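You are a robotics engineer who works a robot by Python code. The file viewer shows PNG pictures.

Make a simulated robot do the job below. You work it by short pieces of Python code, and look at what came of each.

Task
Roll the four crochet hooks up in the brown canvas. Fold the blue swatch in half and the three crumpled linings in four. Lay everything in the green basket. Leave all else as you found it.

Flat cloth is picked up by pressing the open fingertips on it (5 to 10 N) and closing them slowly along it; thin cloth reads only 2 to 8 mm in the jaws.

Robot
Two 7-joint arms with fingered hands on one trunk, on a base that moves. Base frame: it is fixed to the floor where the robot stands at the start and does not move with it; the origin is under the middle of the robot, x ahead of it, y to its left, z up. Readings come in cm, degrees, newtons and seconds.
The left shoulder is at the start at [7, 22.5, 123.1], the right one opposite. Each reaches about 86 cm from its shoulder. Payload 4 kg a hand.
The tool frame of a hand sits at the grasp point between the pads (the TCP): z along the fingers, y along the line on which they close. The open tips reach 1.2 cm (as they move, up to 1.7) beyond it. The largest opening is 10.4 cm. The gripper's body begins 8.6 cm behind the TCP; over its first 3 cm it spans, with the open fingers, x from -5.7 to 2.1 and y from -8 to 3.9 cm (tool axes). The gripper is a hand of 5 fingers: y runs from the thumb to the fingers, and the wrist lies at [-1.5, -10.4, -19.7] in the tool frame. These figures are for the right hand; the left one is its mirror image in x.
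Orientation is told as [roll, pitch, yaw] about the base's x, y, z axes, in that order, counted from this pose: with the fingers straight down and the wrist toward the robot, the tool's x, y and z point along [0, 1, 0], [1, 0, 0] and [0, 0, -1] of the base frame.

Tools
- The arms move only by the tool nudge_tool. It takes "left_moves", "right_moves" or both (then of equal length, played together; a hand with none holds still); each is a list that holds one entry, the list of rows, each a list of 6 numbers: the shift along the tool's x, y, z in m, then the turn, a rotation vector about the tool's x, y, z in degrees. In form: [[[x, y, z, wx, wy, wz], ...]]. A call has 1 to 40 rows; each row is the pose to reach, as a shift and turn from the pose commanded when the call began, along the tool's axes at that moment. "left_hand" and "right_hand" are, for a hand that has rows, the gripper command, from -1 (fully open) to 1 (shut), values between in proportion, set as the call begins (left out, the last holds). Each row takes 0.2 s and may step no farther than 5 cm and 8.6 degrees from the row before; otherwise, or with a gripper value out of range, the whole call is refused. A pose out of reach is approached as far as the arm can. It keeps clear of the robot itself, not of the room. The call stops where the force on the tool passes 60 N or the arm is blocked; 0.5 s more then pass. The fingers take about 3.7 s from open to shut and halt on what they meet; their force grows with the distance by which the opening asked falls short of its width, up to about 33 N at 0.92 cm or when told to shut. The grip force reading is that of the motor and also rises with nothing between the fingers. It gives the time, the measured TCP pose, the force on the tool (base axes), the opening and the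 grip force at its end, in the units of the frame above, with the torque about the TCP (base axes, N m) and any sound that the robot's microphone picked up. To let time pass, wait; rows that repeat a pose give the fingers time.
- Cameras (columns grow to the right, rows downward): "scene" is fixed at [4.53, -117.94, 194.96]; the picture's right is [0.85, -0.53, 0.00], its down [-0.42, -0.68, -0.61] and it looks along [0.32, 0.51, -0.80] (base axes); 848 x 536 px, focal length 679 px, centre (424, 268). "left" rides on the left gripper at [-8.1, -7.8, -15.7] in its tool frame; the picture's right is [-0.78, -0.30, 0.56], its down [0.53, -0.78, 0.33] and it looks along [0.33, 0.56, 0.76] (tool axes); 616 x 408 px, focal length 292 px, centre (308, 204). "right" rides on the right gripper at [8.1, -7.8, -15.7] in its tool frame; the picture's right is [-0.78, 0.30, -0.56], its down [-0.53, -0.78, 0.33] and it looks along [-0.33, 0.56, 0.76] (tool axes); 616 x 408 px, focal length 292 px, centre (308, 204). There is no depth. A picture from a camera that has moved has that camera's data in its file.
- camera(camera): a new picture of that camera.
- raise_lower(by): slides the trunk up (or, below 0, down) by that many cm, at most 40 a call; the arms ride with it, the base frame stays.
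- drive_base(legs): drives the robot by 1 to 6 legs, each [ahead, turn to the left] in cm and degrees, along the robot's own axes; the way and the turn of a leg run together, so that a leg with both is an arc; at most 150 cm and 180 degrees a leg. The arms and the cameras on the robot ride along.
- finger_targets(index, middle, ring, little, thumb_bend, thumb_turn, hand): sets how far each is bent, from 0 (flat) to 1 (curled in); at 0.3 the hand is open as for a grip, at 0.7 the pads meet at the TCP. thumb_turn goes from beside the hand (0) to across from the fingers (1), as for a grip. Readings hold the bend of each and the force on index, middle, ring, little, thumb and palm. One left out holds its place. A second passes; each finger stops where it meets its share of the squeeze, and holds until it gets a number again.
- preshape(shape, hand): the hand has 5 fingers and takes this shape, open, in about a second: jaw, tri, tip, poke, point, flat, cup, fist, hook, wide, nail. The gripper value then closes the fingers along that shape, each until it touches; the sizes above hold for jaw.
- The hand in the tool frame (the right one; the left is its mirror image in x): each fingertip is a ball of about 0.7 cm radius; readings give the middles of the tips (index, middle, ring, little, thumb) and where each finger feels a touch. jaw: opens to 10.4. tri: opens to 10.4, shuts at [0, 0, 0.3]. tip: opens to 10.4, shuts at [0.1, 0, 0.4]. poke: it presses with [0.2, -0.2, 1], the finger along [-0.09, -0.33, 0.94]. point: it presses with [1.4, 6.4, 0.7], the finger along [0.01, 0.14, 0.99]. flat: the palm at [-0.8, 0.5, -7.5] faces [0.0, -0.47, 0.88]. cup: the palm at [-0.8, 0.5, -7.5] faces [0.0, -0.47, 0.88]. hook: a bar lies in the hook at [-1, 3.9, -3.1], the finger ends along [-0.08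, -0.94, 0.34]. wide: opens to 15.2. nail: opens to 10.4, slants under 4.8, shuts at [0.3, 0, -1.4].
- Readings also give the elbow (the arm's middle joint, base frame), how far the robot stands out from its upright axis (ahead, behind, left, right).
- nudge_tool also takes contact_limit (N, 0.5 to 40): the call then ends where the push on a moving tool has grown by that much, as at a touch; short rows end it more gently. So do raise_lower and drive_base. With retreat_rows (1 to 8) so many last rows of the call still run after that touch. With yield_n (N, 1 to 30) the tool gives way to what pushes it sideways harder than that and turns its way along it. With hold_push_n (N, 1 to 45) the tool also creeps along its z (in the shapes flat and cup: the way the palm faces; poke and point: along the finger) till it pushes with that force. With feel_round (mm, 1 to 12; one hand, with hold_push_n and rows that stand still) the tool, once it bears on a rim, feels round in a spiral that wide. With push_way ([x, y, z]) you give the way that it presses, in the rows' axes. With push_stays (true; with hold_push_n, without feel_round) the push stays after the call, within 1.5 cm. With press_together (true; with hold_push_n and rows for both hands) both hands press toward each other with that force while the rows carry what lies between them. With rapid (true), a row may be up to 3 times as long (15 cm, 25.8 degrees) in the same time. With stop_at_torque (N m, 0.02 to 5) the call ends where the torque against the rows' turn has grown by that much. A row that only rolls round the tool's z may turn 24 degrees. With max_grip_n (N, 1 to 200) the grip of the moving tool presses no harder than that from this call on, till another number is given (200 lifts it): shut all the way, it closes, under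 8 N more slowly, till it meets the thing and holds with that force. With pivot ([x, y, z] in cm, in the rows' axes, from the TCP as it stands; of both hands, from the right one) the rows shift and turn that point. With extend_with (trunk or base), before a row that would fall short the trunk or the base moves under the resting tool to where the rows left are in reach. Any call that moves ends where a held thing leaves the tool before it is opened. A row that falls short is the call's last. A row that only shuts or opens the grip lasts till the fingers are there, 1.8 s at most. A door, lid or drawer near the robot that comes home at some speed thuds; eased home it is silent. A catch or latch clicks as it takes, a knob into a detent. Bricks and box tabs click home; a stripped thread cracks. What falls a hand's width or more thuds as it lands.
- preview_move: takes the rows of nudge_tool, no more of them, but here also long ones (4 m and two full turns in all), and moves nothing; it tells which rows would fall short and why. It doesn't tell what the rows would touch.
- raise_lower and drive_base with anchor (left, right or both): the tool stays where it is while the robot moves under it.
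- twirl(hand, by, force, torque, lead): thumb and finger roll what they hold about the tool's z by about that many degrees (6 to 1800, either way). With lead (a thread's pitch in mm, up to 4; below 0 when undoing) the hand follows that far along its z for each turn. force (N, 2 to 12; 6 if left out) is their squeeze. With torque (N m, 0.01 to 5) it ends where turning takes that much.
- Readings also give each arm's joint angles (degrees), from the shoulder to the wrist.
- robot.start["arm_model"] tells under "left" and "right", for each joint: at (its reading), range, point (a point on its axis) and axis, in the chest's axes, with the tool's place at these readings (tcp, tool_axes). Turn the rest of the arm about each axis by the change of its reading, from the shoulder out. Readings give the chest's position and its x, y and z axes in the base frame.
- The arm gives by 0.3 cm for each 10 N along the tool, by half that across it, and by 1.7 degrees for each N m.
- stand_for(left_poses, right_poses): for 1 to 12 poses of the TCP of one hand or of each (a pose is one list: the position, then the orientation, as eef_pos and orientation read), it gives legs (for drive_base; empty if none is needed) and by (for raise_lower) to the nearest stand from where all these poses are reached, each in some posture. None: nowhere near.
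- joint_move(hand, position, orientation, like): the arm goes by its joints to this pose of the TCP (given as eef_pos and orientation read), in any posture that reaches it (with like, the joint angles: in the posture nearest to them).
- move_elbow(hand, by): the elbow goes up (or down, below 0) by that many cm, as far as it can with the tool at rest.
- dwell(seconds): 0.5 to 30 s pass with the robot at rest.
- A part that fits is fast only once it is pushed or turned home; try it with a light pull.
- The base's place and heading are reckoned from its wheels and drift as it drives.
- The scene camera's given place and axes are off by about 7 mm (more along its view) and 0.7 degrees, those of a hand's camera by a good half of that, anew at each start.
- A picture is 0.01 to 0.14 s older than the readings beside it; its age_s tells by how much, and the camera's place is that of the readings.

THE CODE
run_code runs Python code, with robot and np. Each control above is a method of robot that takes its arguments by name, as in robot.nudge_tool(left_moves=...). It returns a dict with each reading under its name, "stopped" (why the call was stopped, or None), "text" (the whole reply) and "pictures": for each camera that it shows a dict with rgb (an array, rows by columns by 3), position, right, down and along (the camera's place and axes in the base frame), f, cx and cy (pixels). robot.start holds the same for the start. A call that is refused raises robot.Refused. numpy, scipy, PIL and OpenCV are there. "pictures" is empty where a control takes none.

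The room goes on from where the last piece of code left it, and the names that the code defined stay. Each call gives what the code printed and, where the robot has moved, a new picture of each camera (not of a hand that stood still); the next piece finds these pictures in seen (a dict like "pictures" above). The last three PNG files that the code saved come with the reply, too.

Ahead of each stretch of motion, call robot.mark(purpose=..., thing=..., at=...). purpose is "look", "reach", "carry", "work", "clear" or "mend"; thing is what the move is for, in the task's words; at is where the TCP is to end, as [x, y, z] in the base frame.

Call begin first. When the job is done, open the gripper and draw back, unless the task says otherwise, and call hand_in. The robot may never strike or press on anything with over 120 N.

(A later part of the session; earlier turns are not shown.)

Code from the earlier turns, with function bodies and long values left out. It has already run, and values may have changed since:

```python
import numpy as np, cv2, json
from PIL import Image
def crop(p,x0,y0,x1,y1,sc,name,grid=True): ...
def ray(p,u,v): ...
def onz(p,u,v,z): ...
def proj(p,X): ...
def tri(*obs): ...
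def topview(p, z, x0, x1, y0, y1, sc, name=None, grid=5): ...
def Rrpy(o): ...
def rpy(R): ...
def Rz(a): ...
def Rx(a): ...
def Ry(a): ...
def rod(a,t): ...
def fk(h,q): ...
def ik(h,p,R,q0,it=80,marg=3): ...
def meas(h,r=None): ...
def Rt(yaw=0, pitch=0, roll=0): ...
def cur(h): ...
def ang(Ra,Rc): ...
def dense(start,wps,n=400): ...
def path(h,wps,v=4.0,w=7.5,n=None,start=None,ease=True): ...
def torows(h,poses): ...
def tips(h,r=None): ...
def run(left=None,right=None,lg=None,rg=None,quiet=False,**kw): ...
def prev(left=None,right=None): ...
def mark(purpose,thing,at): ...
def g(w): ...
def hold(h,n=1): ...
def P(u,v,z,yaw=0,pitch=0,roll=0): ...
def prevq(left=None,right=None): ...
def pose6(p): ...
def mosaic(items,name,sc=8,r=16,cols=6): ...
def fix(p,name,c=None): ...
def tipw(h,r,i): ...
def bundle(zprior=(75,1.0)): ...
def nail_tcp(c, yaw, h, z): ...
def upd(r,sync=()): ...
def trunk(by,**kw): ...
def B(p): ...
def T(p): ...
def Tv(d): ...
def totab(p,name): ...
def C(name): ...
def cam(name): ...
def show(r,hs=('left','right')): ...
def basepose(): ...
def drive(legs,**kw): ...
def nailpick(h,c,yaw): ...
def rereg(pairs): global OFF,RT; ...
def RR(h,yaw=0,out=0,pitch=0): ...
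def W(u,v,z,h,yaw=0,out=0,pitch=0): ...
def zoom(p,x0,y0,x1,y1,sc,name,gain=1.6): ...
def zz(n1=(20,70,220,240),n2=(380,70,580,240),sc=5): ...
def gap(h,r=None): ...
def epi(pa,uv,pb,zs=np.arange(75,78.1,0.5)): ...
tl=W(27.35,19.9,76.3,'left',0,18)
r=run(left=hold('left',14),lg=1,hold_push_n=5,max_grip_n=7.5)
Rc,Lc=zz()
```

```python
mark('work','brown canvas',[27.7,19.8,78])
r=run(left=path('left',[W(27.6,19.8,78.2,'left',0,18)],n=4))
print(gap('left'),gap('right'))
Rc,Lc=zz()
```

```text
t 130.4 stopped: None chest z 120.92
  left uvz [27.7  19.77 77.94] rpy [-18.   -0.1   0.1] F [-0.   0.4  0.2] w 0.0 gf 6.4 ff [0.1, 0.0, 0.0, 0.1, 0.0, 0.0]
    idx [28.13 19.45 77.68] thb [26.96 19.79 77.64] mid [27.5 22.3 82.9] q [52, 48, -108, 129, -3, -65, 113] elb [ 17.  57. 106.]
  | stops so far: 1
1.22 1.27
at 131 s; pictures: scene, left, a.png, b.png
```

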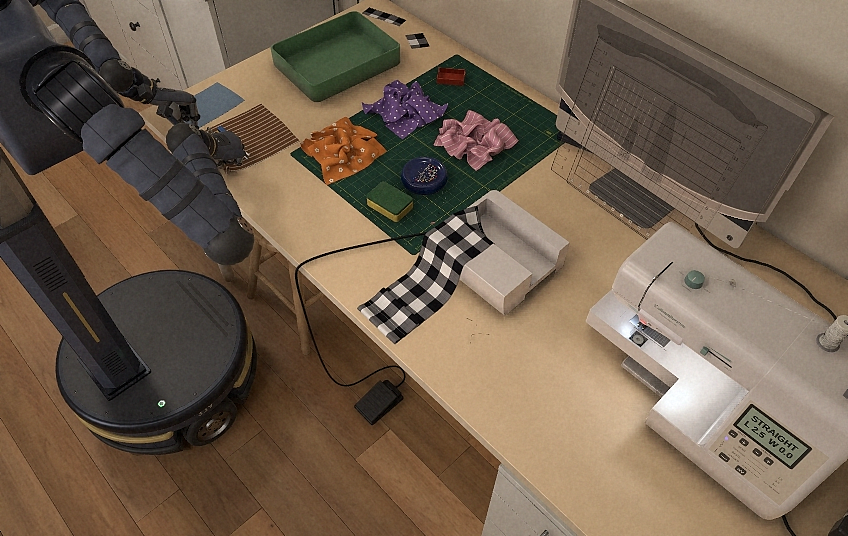

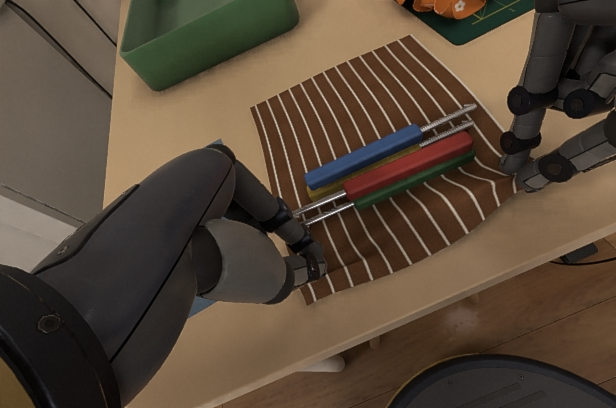

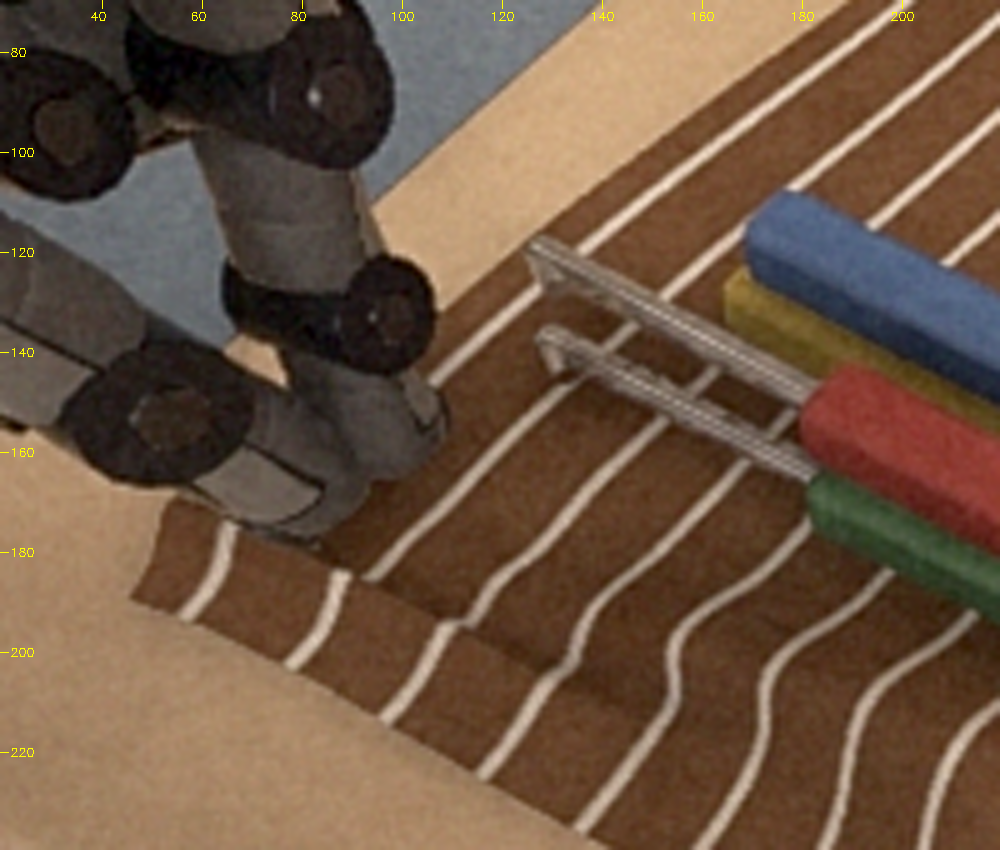

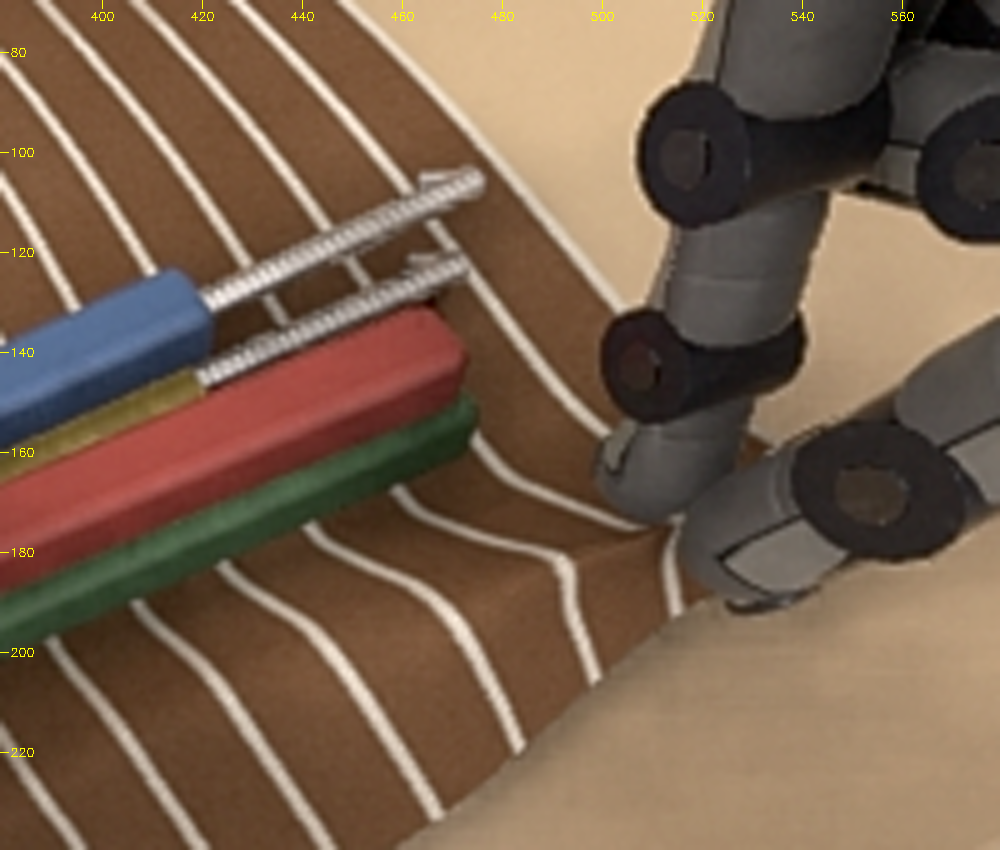

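```python
def press(t,F=9,maxn=3):
    """t: dict hand->pose at about touch height; returns once the push is there"""
    r=run(**{h:[t[h]]*4 for h in t},hold_push_n=F,quiet=True)
    for k in range(maxn):
        if all(r[h+'_ft_force'][2]>F-2.5 for h in t):break
        r=run(**{h:hold(h,3) for h in t},hold_push_n=F,quiet=True)
    show(r,tuple(t));return r
mark('mend','brown canvas',[27.5,19.7,76.1])
r=run(left=path('left',[W(27.5,19.7,77.9,'left',0,18,2)],n=6),lg=g(3.3),max_grip_n=20,quiet=True)
print(r['left_width'])
tl=W(27.5,19.7,76.1,'left',0,18,2)
r=run(left=path('left',[tl],n=2),quiet=True)
r=press({'left':tl},9)
r=run(left=hold('left',14),lg=1,hold_push_n=9,max_grip_n=7.9)
print(gap('left'),gap('right'))
Rc,Lc=zz()
```

```text
3.39
t 134.5 stopped: None chest z 120.93
  left uvz [27.73 19.75 76.23] rpy [-18.    1.3   0.1] F [1.5 2.  9.8] w 3.45 gf 0.1 ff [7.8, 0.0, 0.1, 0.1, 0.5, 0.0]
    idx [30.11 19.62 75.8 ] thb [25.21 19.59 75.99] mid [27.5 21.9 80.5] q [51, 47, -108, 126, -3, -63, 113] elb [ 17.  56. 105.]
  | left_touch: [[0.51, 2.39, 1.13], -, -, -, [0.58, -2.76, 1.09]] | stops so far: 1
t 139.3 stopped: None chest z 120.92
  left uvz [27.64 19.58 76.24] rpy [-18.2   1.6   0. ] F [ 3.  -0.4  8.3] w 0.0 gf 8.2 ff [2.8, 0.0, 0.1, 0.1, 0.2, 0.1]
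    idx [28.31 19.34 75.77] thb [26.94 19.44 75.99] mid [27.5 22.2 81.5] q [51, 47, -108, 126, -2, -63, 113] elb [ 17.  56. 105.]
  | left_touch: [[0.42, 0.85, 1.11], -, -, -, -] | stops so far: 1
1.39 1.27
at 140 s; pictures: scene, left, a.png, b.png
```

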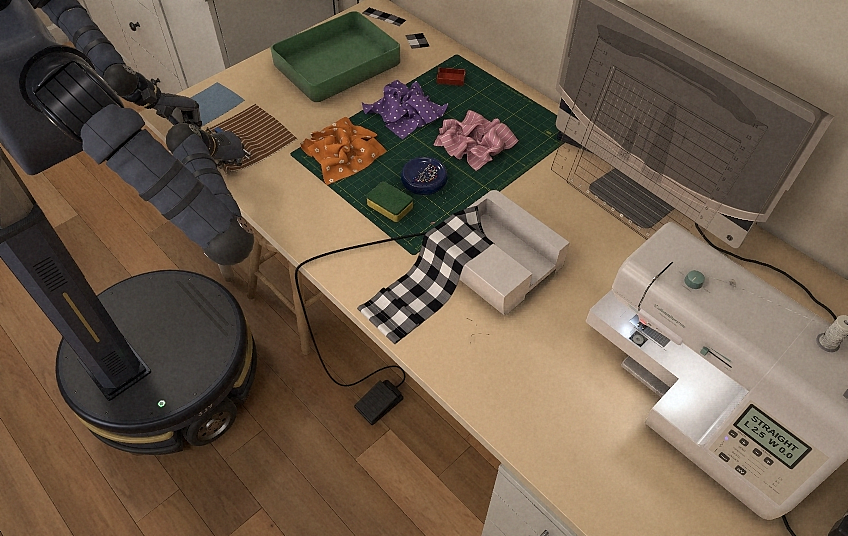

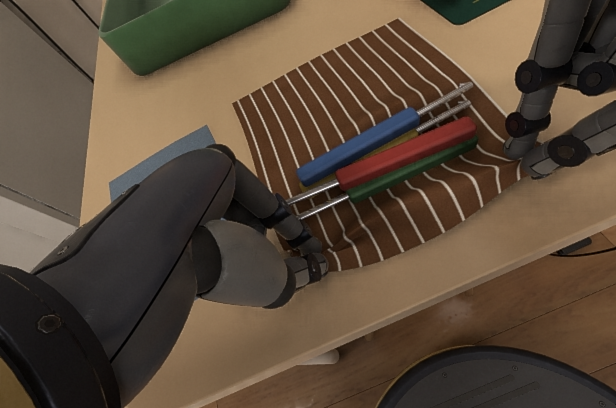

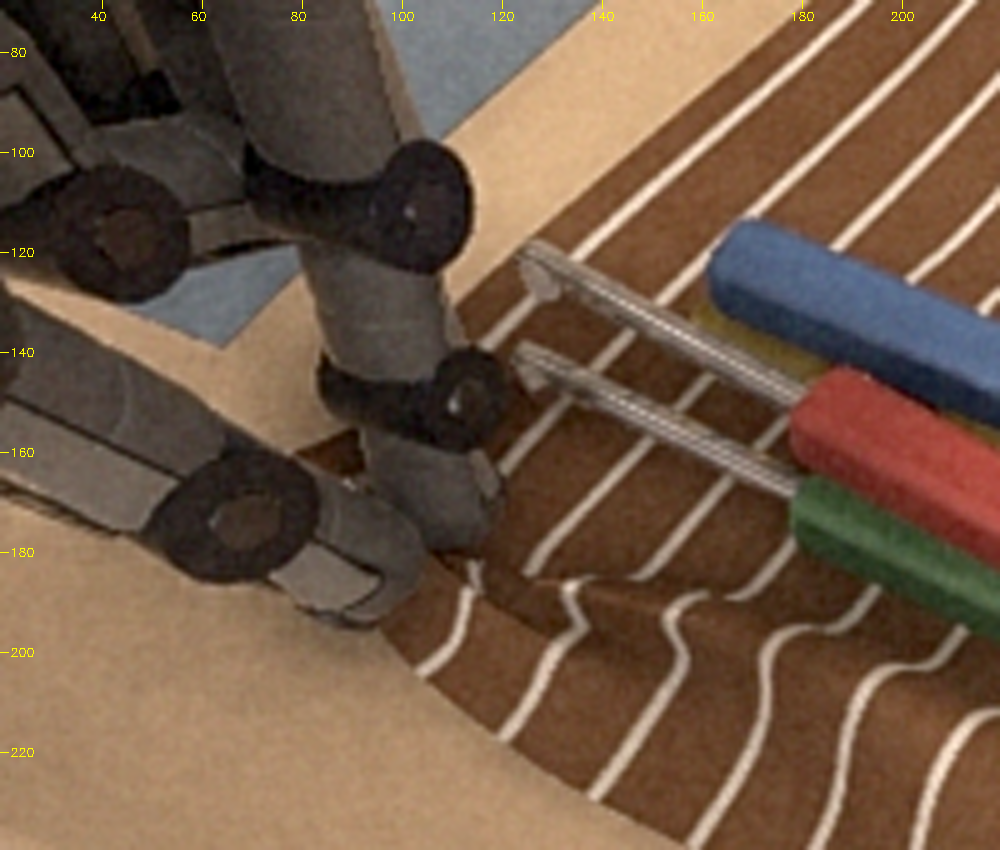

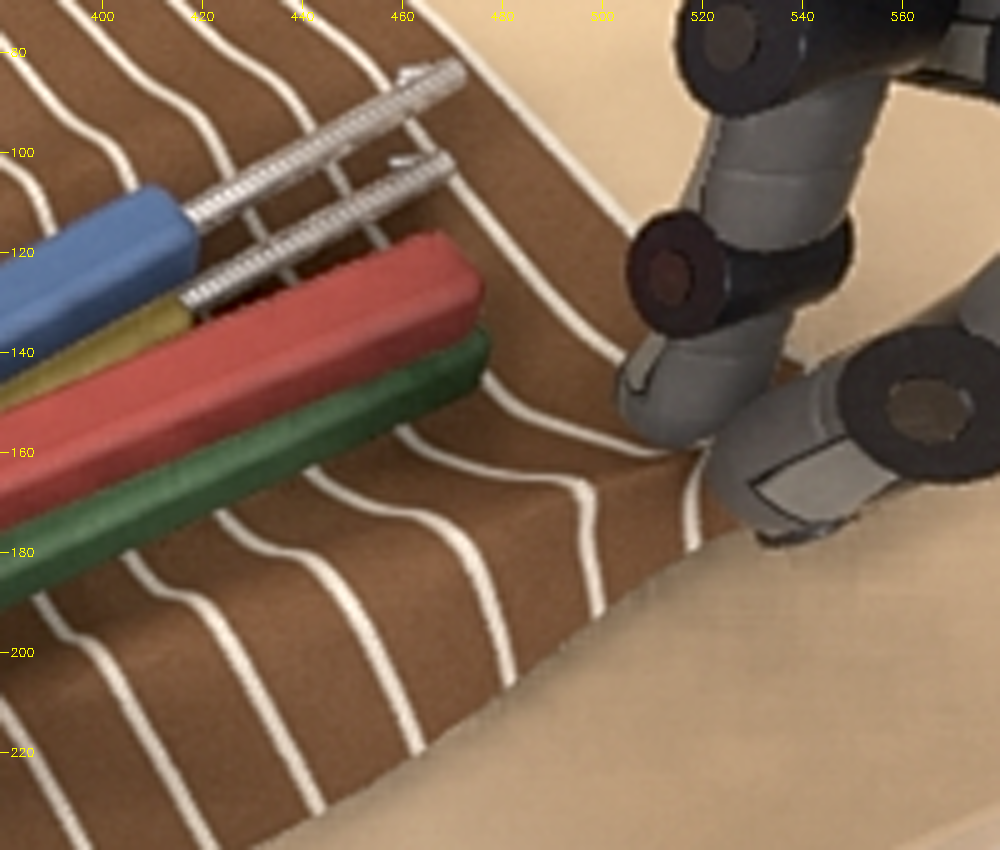

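```python
mark('work','brown canvas',[27.8,19.5,78])
r=run(left=path('left',[W(27.8,19.5,78.2,'left',0,18,2)],n=4),lg=1,max_grip_n=12)
print(gap('left'),gap('right'))
Rc,Lc=zz()
```

```text
t 141.2 stopped: None chest z 120.92
  left uvz [27.7  19.62 77.77] rpy [-18.    1.9   0.1] F [ 1.6  0.7 -0.2] w 0.0 gf 5.5 ff [0.1, 0.1, 0.0, 0.0, 0.1, 0.0]
    idx [28.19 19.35 77.38] thb [26.89 19.58 77.48] mid [27.6 22.1 83. ] q [52, 48, -107, 129, 0, -64, 111] elb [ 17.  57. 106.]
  | stops so far: 1
1.32 1.27
at 142 s; pictures: scene, left, a.png, b.png
```

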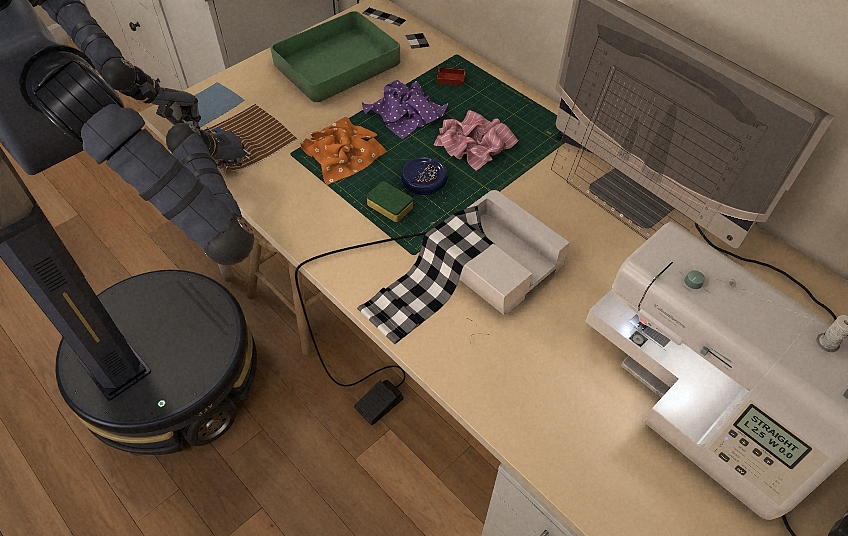

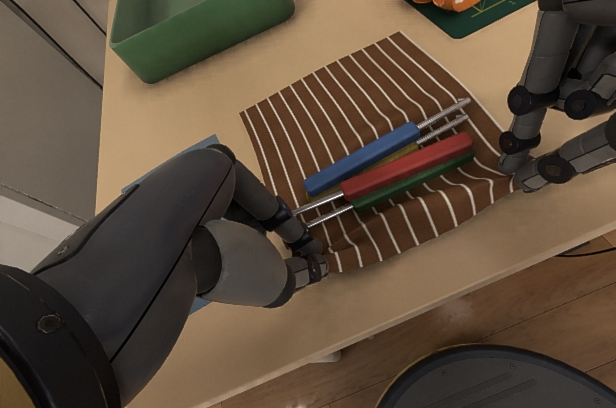

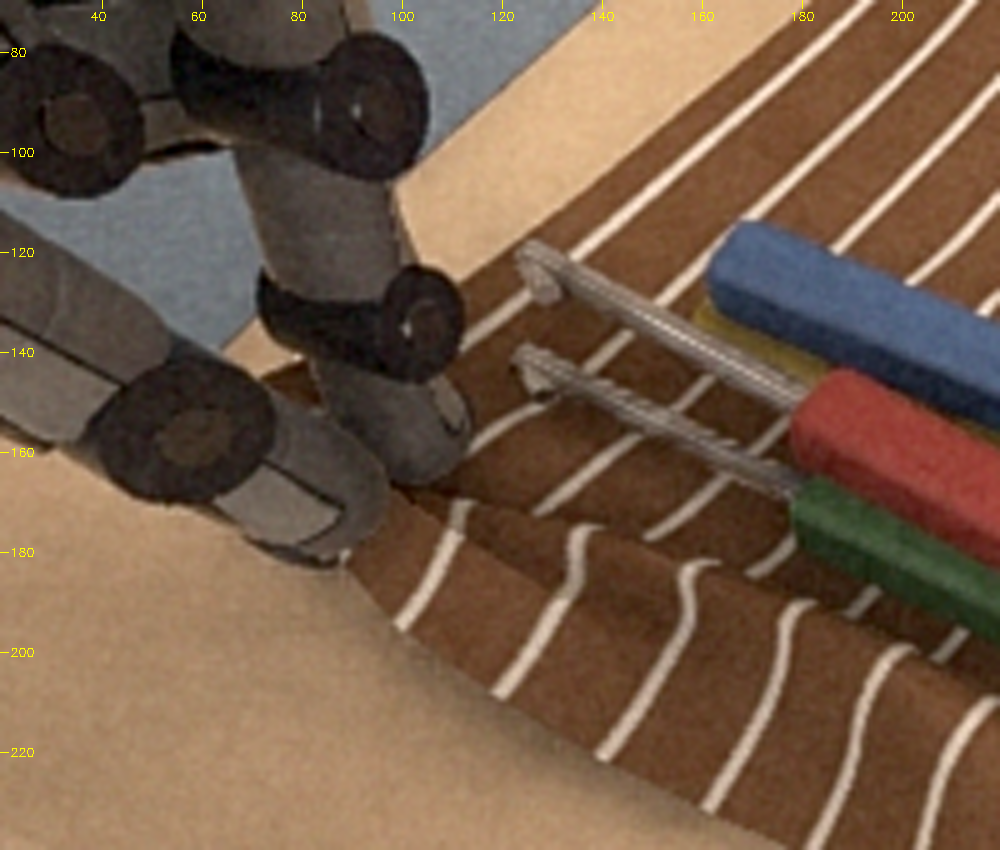

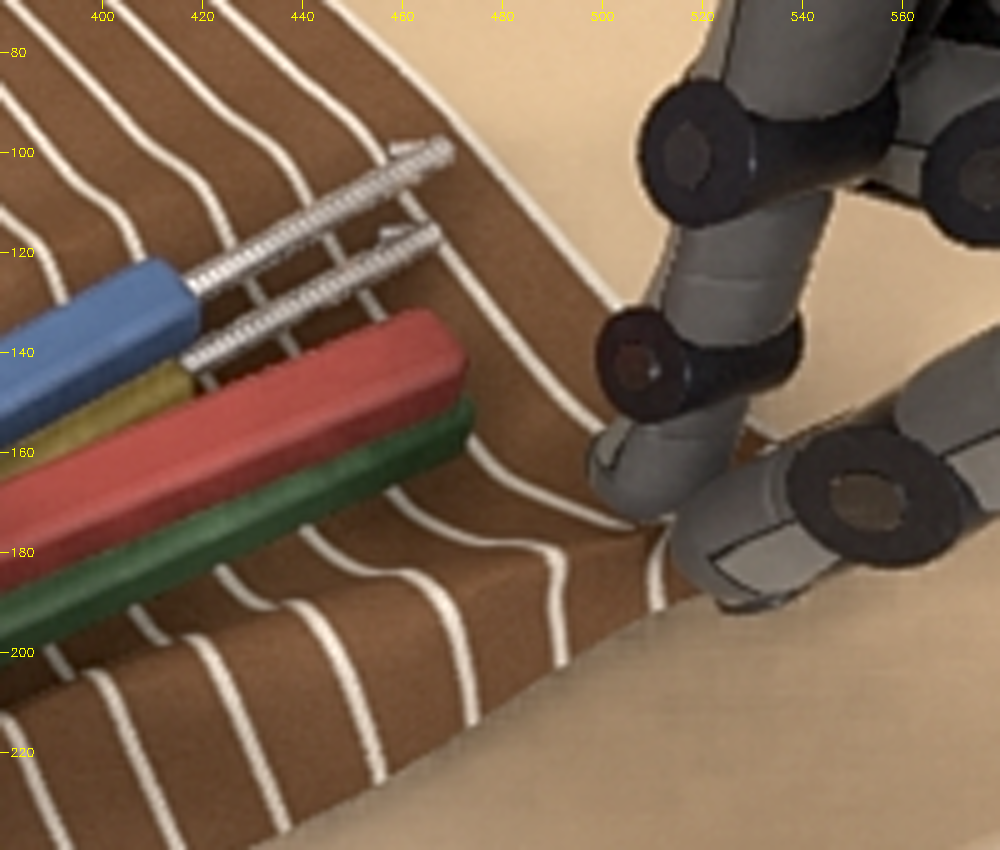

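```python
def both(wps,vl=19.5,vr=5.4,yaw=2,out=18,v=0.9,w=6,n=None):
    lw=[W(u,vl,z,'left',yaw,out,p) for u,z,p in wps];rw=[W(u,vr,z,'right',yaw,out,p) for u,z,p in wps]
    n=n or max(len(path('left',lw,v=v,w=w)),len(path('right',rw,v=v,w=w)))
    return dict(left=path('left',lw,n=n),right=path('right',rw,n=n))
m=both([(29.6,79.3,12),(32.2,79.7,25),(33.8,79.5,32)])
prevq(**m)
mark('work','brown canvas',[33.8,5.4,79.5])
r=run(**m);print(gap('left'),gap('right'))
Rc,Lc=zz((20,70,340,300),(280,70,600,300),3.5)
```

```text
every row is in reach
t 143.9 stopped: None chest z 120.83
  left uvz [33.7  19.64 79.13] rpy [-19.1  31.9  -2.2] F [0.3 2.  0.4] w 0.0 gf 5.6 ff [0.0, 0.0, 0.0, 0.0, 0.0, 0.1]
    idx [33.97 19.42 78.57] thb [32.76 19.55 79.27] mid [36.4 22.1 83.7] q [73, 40, -107, 106, 67, -51, 80] elb [ 24.  54. 113.]
  right uvz [33.86  5.42 79.22] rpy [19.5 31.9  2.6] F [ 1.3 -3.7 -1. ] w 0.0 gf 8.8 ff [0.0, 0.1, 0.1, 0.0, 0.1, 0.1]
    idx [33.92  5.75 78.84] thb [32.87  5.41 79.48] mid [36.6  2.8 83.8] q [37, 36, -62, 107, 51, -78, 70] elb [ 19. -29.  99.]
  | stops so far: 1
1.4 1.27
at 144 s; pictures: scene, right, left, a.png, b.png
```

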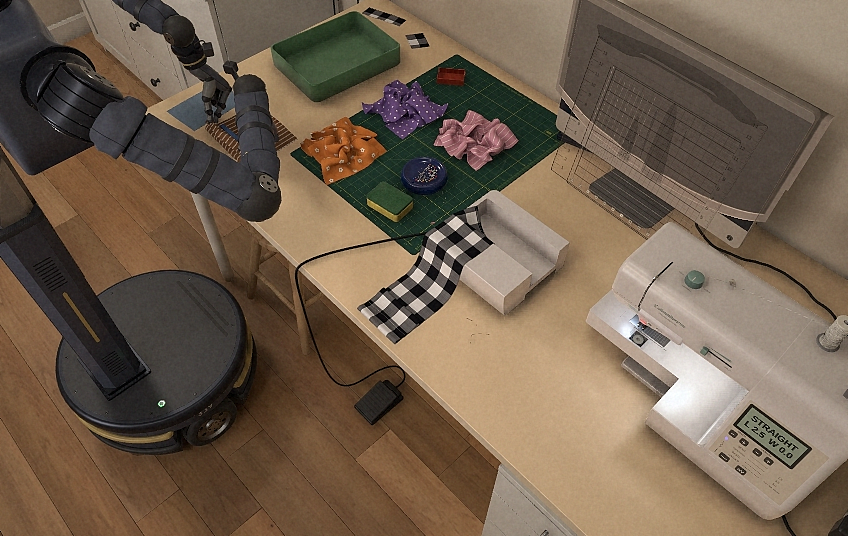

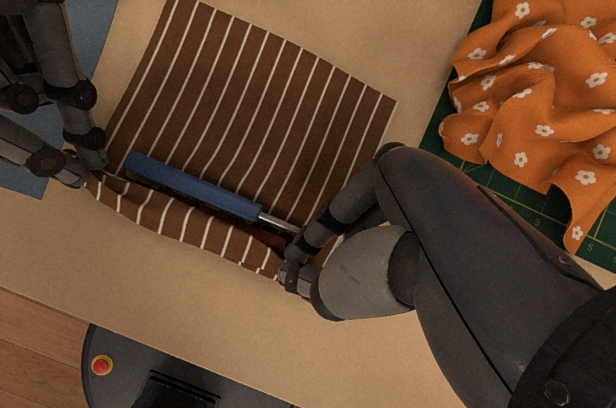

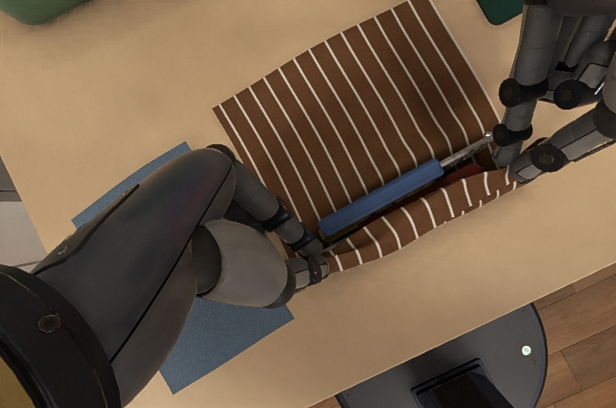

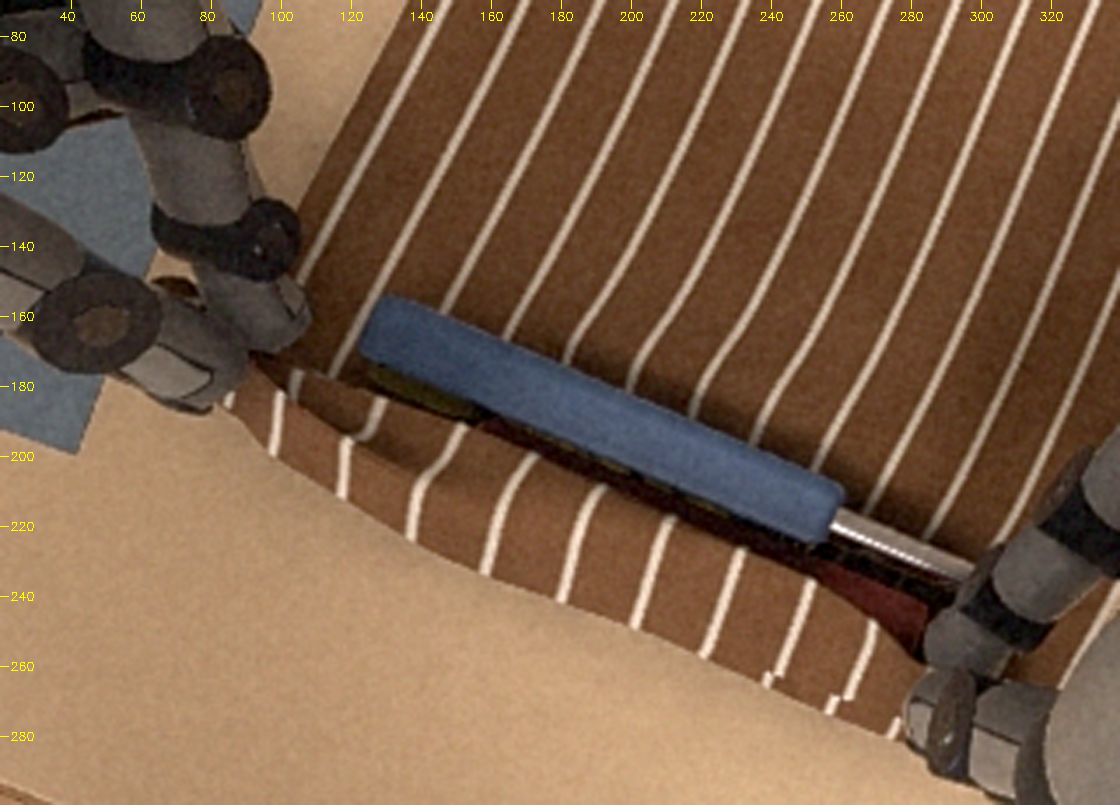

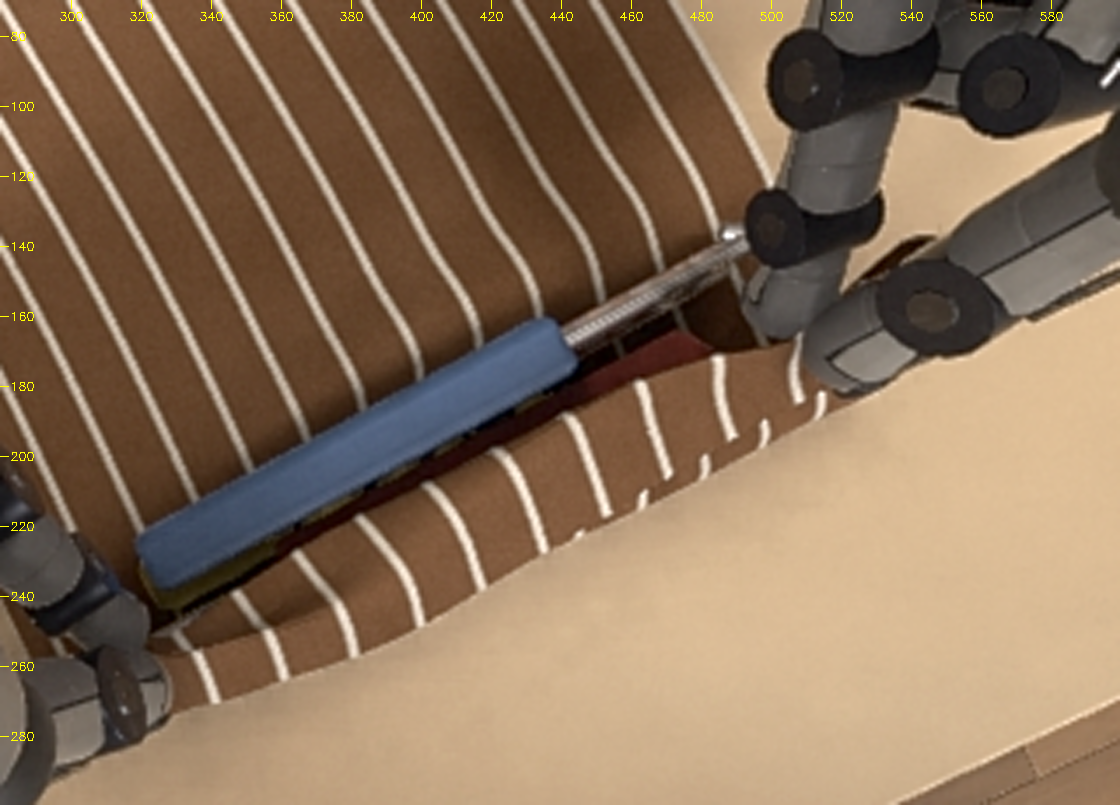

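```python
print('blue shaft root',tri((Rc,258,219),(Lc,442,166)),'blue end',tri((Rc,127,162),(Lc,322,229)),'red end',tri((Rc,284,243),(Lc,474,165)))
print('far corners',onz(Rc,397,101,75.15).round(1),onz(Lc,411,0,75.15).round(1),onz(Lc,213,107,75.15).round(1))
print('ridge',tri((Rc,212,218),(Lc,421,198)),'edge',tri((Rc,201,249),(Lc,435,227)))
topview(Rc,76.5,24,52,-2,26,30,'a.png',5)
```

```text
blue shaft root (array([34.97,  8.81, 76.91]), [0.13, 0.13]) blue end (array([34.63, 18.25, 77.  ]), [0.11, 0.11]) red end (array([34.07,  6.43, 76.01]), [0.06, 0.06])
far corners [47.6  3.3 75.2] [47.4  4.7 75.2] [47.1 22.  75.2]
ridge (array([33.79, 11.4 , 78.05]), [0.06, 0.06]) edge (array([31.55, 11.26, 77.49]), [0.06, 0.06])
at 144 s; pictures: a.png
```

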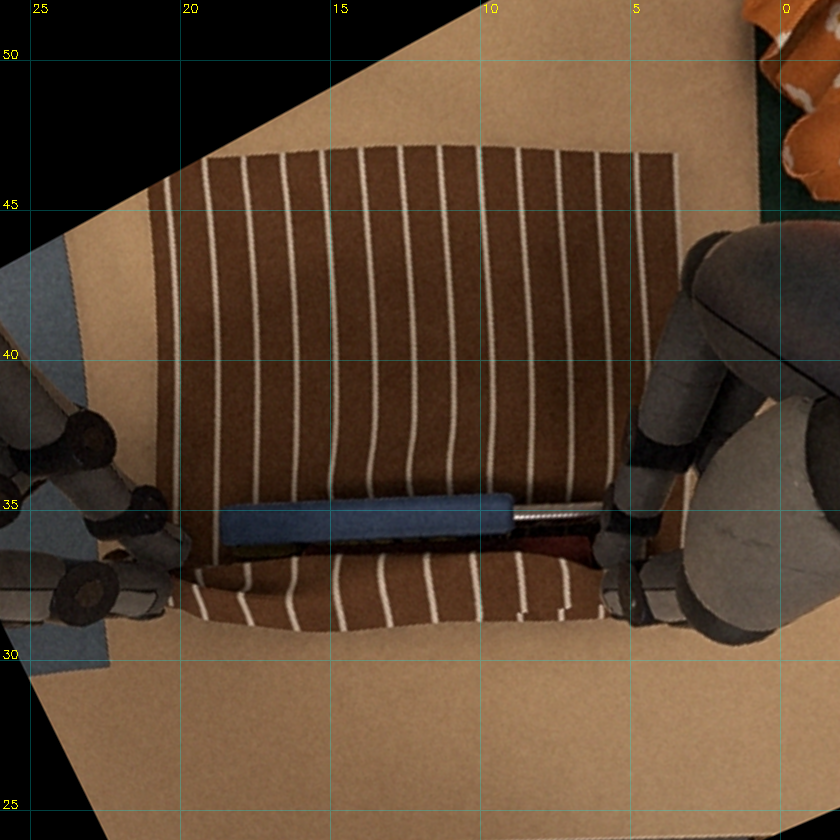

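```python
m=both([(35.8,79.3,40),(37.8,78.7,46)],vl=19.7,vr=5.3)
prevq(**m)
mark('work','brown canvas',[37.8,5.3,78.7])
r=run(**m);print(gap('left'),gap('right'))
Rc,Lc=zz((20,100,340,330),(280,100,600,330),3.5)
```

```text
every row is in reach
t 149.0 stopped: None chest z 120.83
  left uvz [37.64 19.81 78.31] rpy [-19.8  46.   -2.6] F [ 0.6  2.5 -1.6] w 0.0 gf 5.5 ff [0.0, 0.1, 0.0, 0.0, 0.1, 0.0]
    idx [37.69 19.47 77.8 ] thb [36.77 19.73 78.68] mid [41.3 22.3 82.1] q [71, 32, -102, 84, 93, -59, 58] elb [ 26.  50. 111.]
  right uvz [37.88  5.33 78.38] rpy [19.9 45.7  2.8] F [ 0.2 -5.  -0.5] w 0.0 gf 8.8 ff [0.0, 0.0, 0.0, 0.1, 0.0, 0.0]
    idx [37.85  5.67 77.99] thb [36.98  5.33 78.86] mid [41.7  2.8 82.2] q [43, 28, -60, 86, 66, -84, 59] elb [ 22. -25. 100.]
  | stops so far: 1
1.3 1.27
at 149 s; pictures: scene, right, left, a.png, b.png
```

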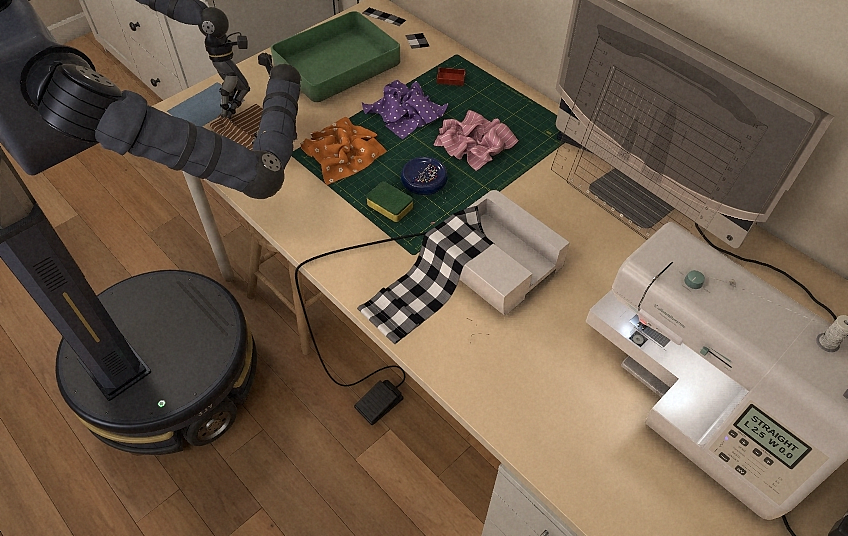

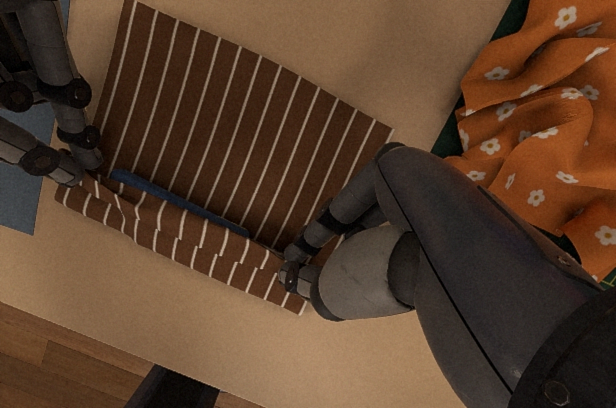

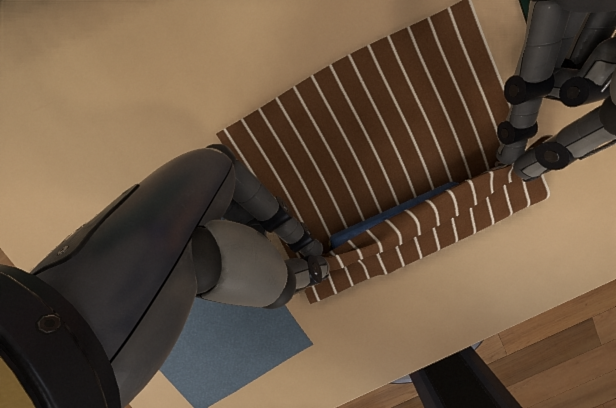

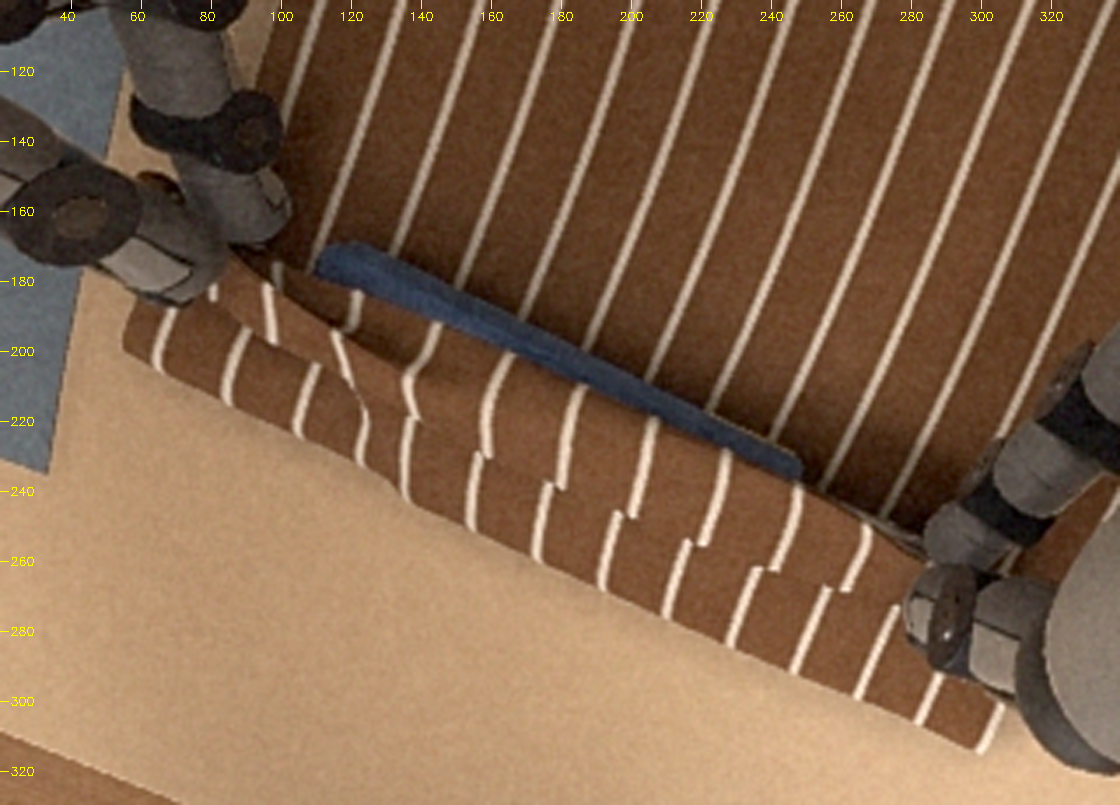

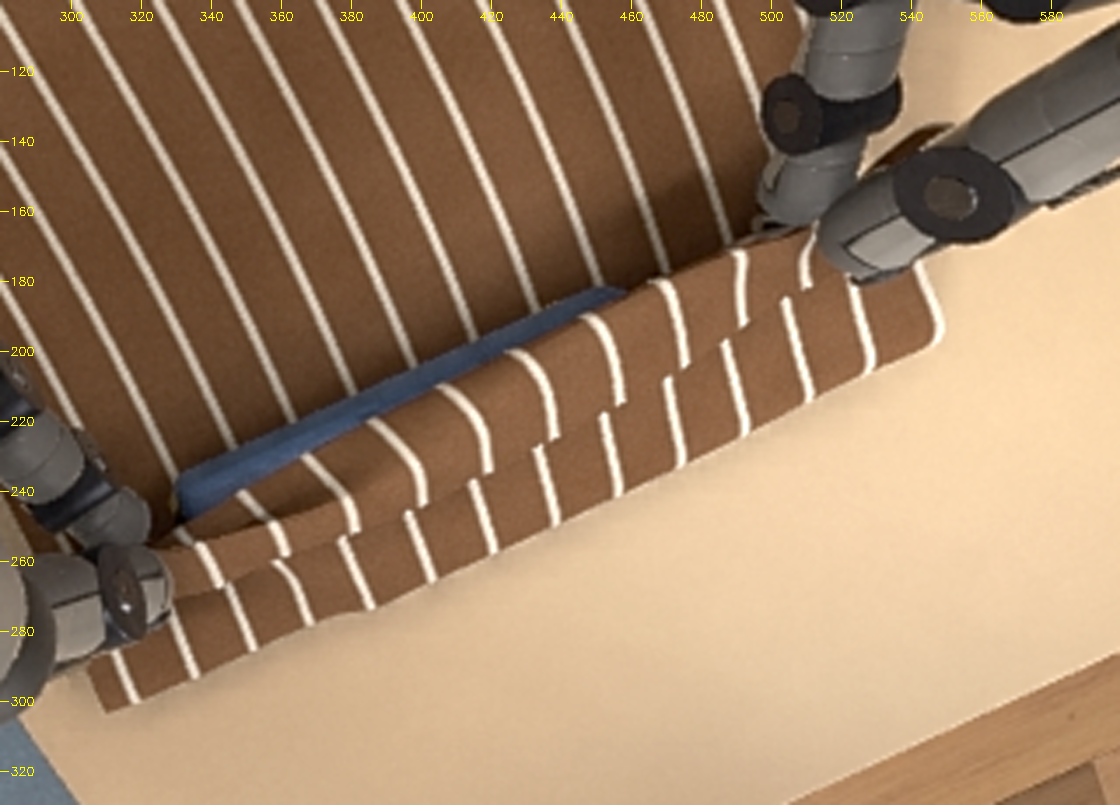

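```python
print('blue L end',tri((Rc,120,171),(Lc,332,236)),'blue R end',tri((Rc,248,231),(Lc,454,181)))
for n,a,b in [('ridge',(206,219),(425,200)),('ridge',(166,201),(386,220)),('hem',(200.5,247),(438,225)),('hem',(158.5,230),(400.5,244)),('hem',(241,262),(475,204)),('rear',(191,268),(439,249)),('rear',(154,251),(403,265)),('rear',(246,292),(492,224)),('rear',(65,205),(319,300))]: print(n,tri((Rc,*a),(Lc,*b)))
print('far',onz(Rc,393,130,75.15).round(1),onz(Lc,217,133,75.15).round(1))
topview(Rc,76.5,26,52,-2,26,30,'a.png',5)
```

```text
blue L end (array([37.54, 17.99, 76.68]), [0.06, 0.06]) blue R end (array([37.4 ,  8.93, 76.54]), [0.02, 0.02])
ridge (array([37.44, 11.53, 77.67]), [0.03, 0.03])
ridge (array([37.28, 14.3 , 77.47]), [0.01, 0.01])
hem (array([35.31, 11.24, 77.29]), [0.01, 0.01])
hem (array([35.29, 14.07, 77.5 ]), [0.02, 0.02])
hem (array([35.5 ,  8.44, 77.17]), [0.02, 0.02])
rear (array([33.05, 11.48, 76.29]), [0.04, 0.04])
rear (array([33.06, 14.29, 76.26]), [0.05, 0.05])
rear (array([32.97,  7.26, 76.04]), [0.04, 0.04])
rear (array([33.33, 21.  , 76.18]), [0.01, 0.01])
far [47.6  3.2 75.2] [47.3 22.  75.2]
at 149 s; pictures: a.png
```

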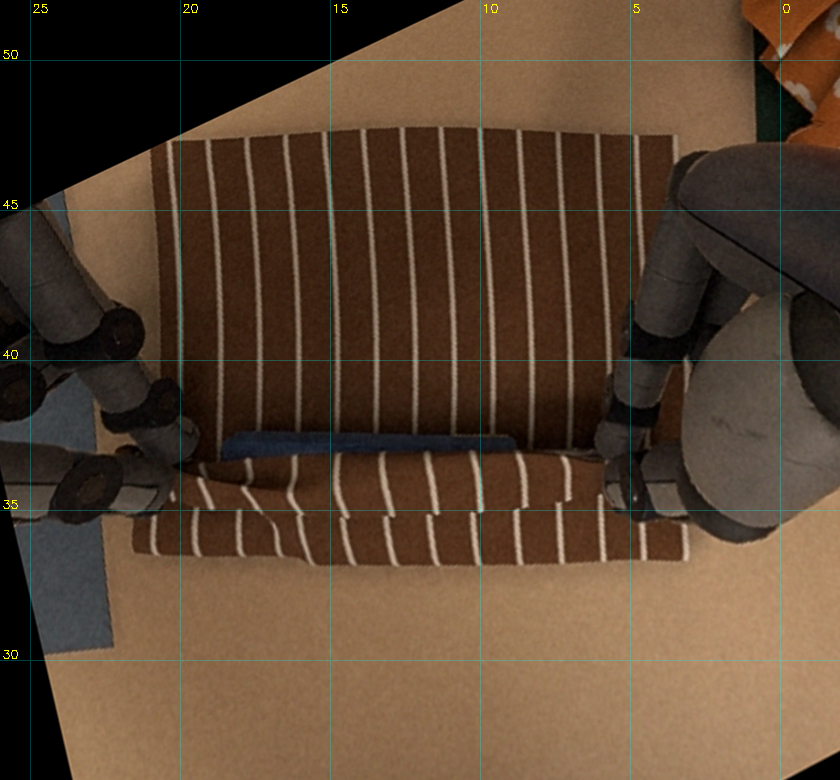

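```python
def Rg(yaw=0,pitch=0,roll=0): return Rt(yaw,pitch,roll)
mark('clear','brown canvas',[41,-8,81])
r=run(left=hold('left',2),right=hold('right',2),lg=g(2.2),rg=g(2.2),max_grip_n=25,quiet=True)
lw=[W(39.6,19.9,81,'left',2,16,38),P(35,15,83,0,5,-5),P(32,12,82.5,0,0,0)]
rw=[W(39.8,5.0,81,'right',3,18,38),P(40,-3,83,35,10,12),P(40,-9,80.5,75,-22,0)]
lp=path('left',lw,n=16);rp=path('right',rw,n=17)
prevq(left=lp+lp[-1:],right=rp)
r=run(left=lp,right=rp)
```

```text
every row is in reach
t 154.9 stopped: None chest z 120.83
  left uvz [31.83 12.07 82.04] rpy [-0.  -0.1  0.2] F [2.3 1.2 1. ] w 2.35 gf 0.0 ff [0.0, 0.1, 0.1, 0.0, 0.1, 0.0]
    idx [33.68 12.11 81.67] thb [29.93 12.09 81.71] mid [31.4 12.8 86.7] q [74, 17, -114, 121, 26, -89, 115] elb [ 29.  42. 111.]
  right uvz [40.09 -9.01 80.19] rpy [ -0.2 -22.   75.1] F [ 0.4 -0.2 -0.6] w 2.31 gf 0.2 ff [0.1, 0.1, 0.0, 0.0, 0.0, 0.1]
    idx [40.56 -7.3  80.55] thb [ 39.63 -10.65  79.23] mid [ 40.4 -11.3  84.4] q [23, 57, -46, 93, 118, -46, -80] elb [ 10. -38. 104.]
  | stops so far: 1
at 155 s; pictures: scene, right, left
```

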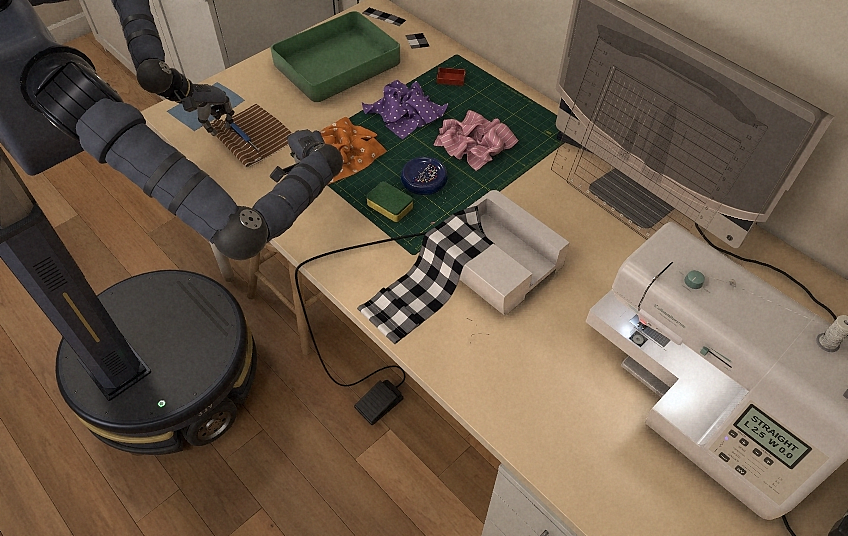

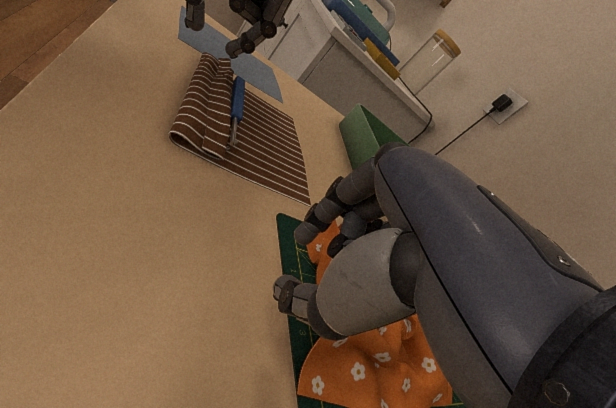

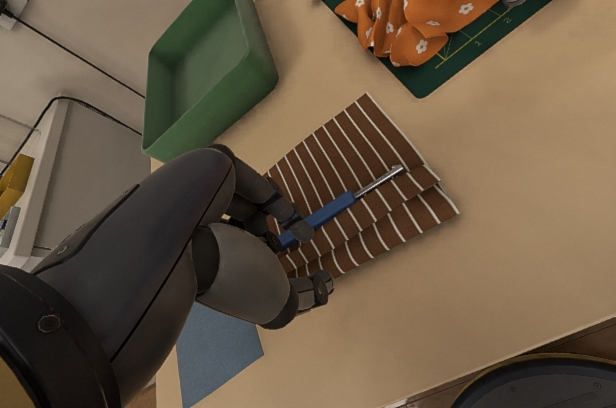

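```python
Rc=C('right');Lc=C('left')
def view(p,target,name,fov=30,W_=1000,H_=700,gain=1.25,marks=()):
    """re-project picture p to an upright virtual camera looking at target"""
    a=np.array(target,float)-p['position'];a/=np.linalg.norm(a);rt=np.cross(a,[0,0,1.]);rt/=np.linalg.norm(rt);dn=np.cross(a,rt)
    f=W_/2/np.tan(np.radians(fov/2));x,y=np.meshgrid(np.arange(W_)-W_/2,np.arange(H_)-H_/2)
    d=a+x[...,None]/f*rt+y[...,None]/f*dn;zz_=d@p['along']
    im=cv2.remap(np.ascontiguousarray(p['rgb']),(p['cx']+p['f']*(d@p['right'])/zz_).astype('f4'),(p['cy']+p['f']*(d@p['down'])/zz_).astype('f4'),cv2.INTER_CUBIC)
    im=np.clip((im/255.)**0.8*255*gain,0,255).astype('u1')
    q=dict(position=p['position'],along=a,right=rt,down=dn,f=f,cx=W_/2,cy=H_/2,rgb=im.copy())
    for X in marks:
        u,v=proj(q,X);cv2.drawMarker(im,(int(u),int(v)),(0,255,255),cv2.MARKER_CROSS,10,1)
    if name:Image.fromarray(im).save(name)
    return q
va=view(Rc,[37,9,76],'a.png',32);vb=view(Lc,[36,8,76],'b.png',40)
topview(Lc,76,26,52,-2,26,30,'c.png',5)
print(tri((Rc,232,146),(Lc,404,168)),tri((Rc,236,116),(Lc,355,197)))
```

```text
(array([36.79,  4.42, 76.72]), [0.09, 0.09]) (array([36.64,  8.8 , 77.38]), [0.11, 0.11])
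at 155 s; pictures: a.png, b.png, c.png
```

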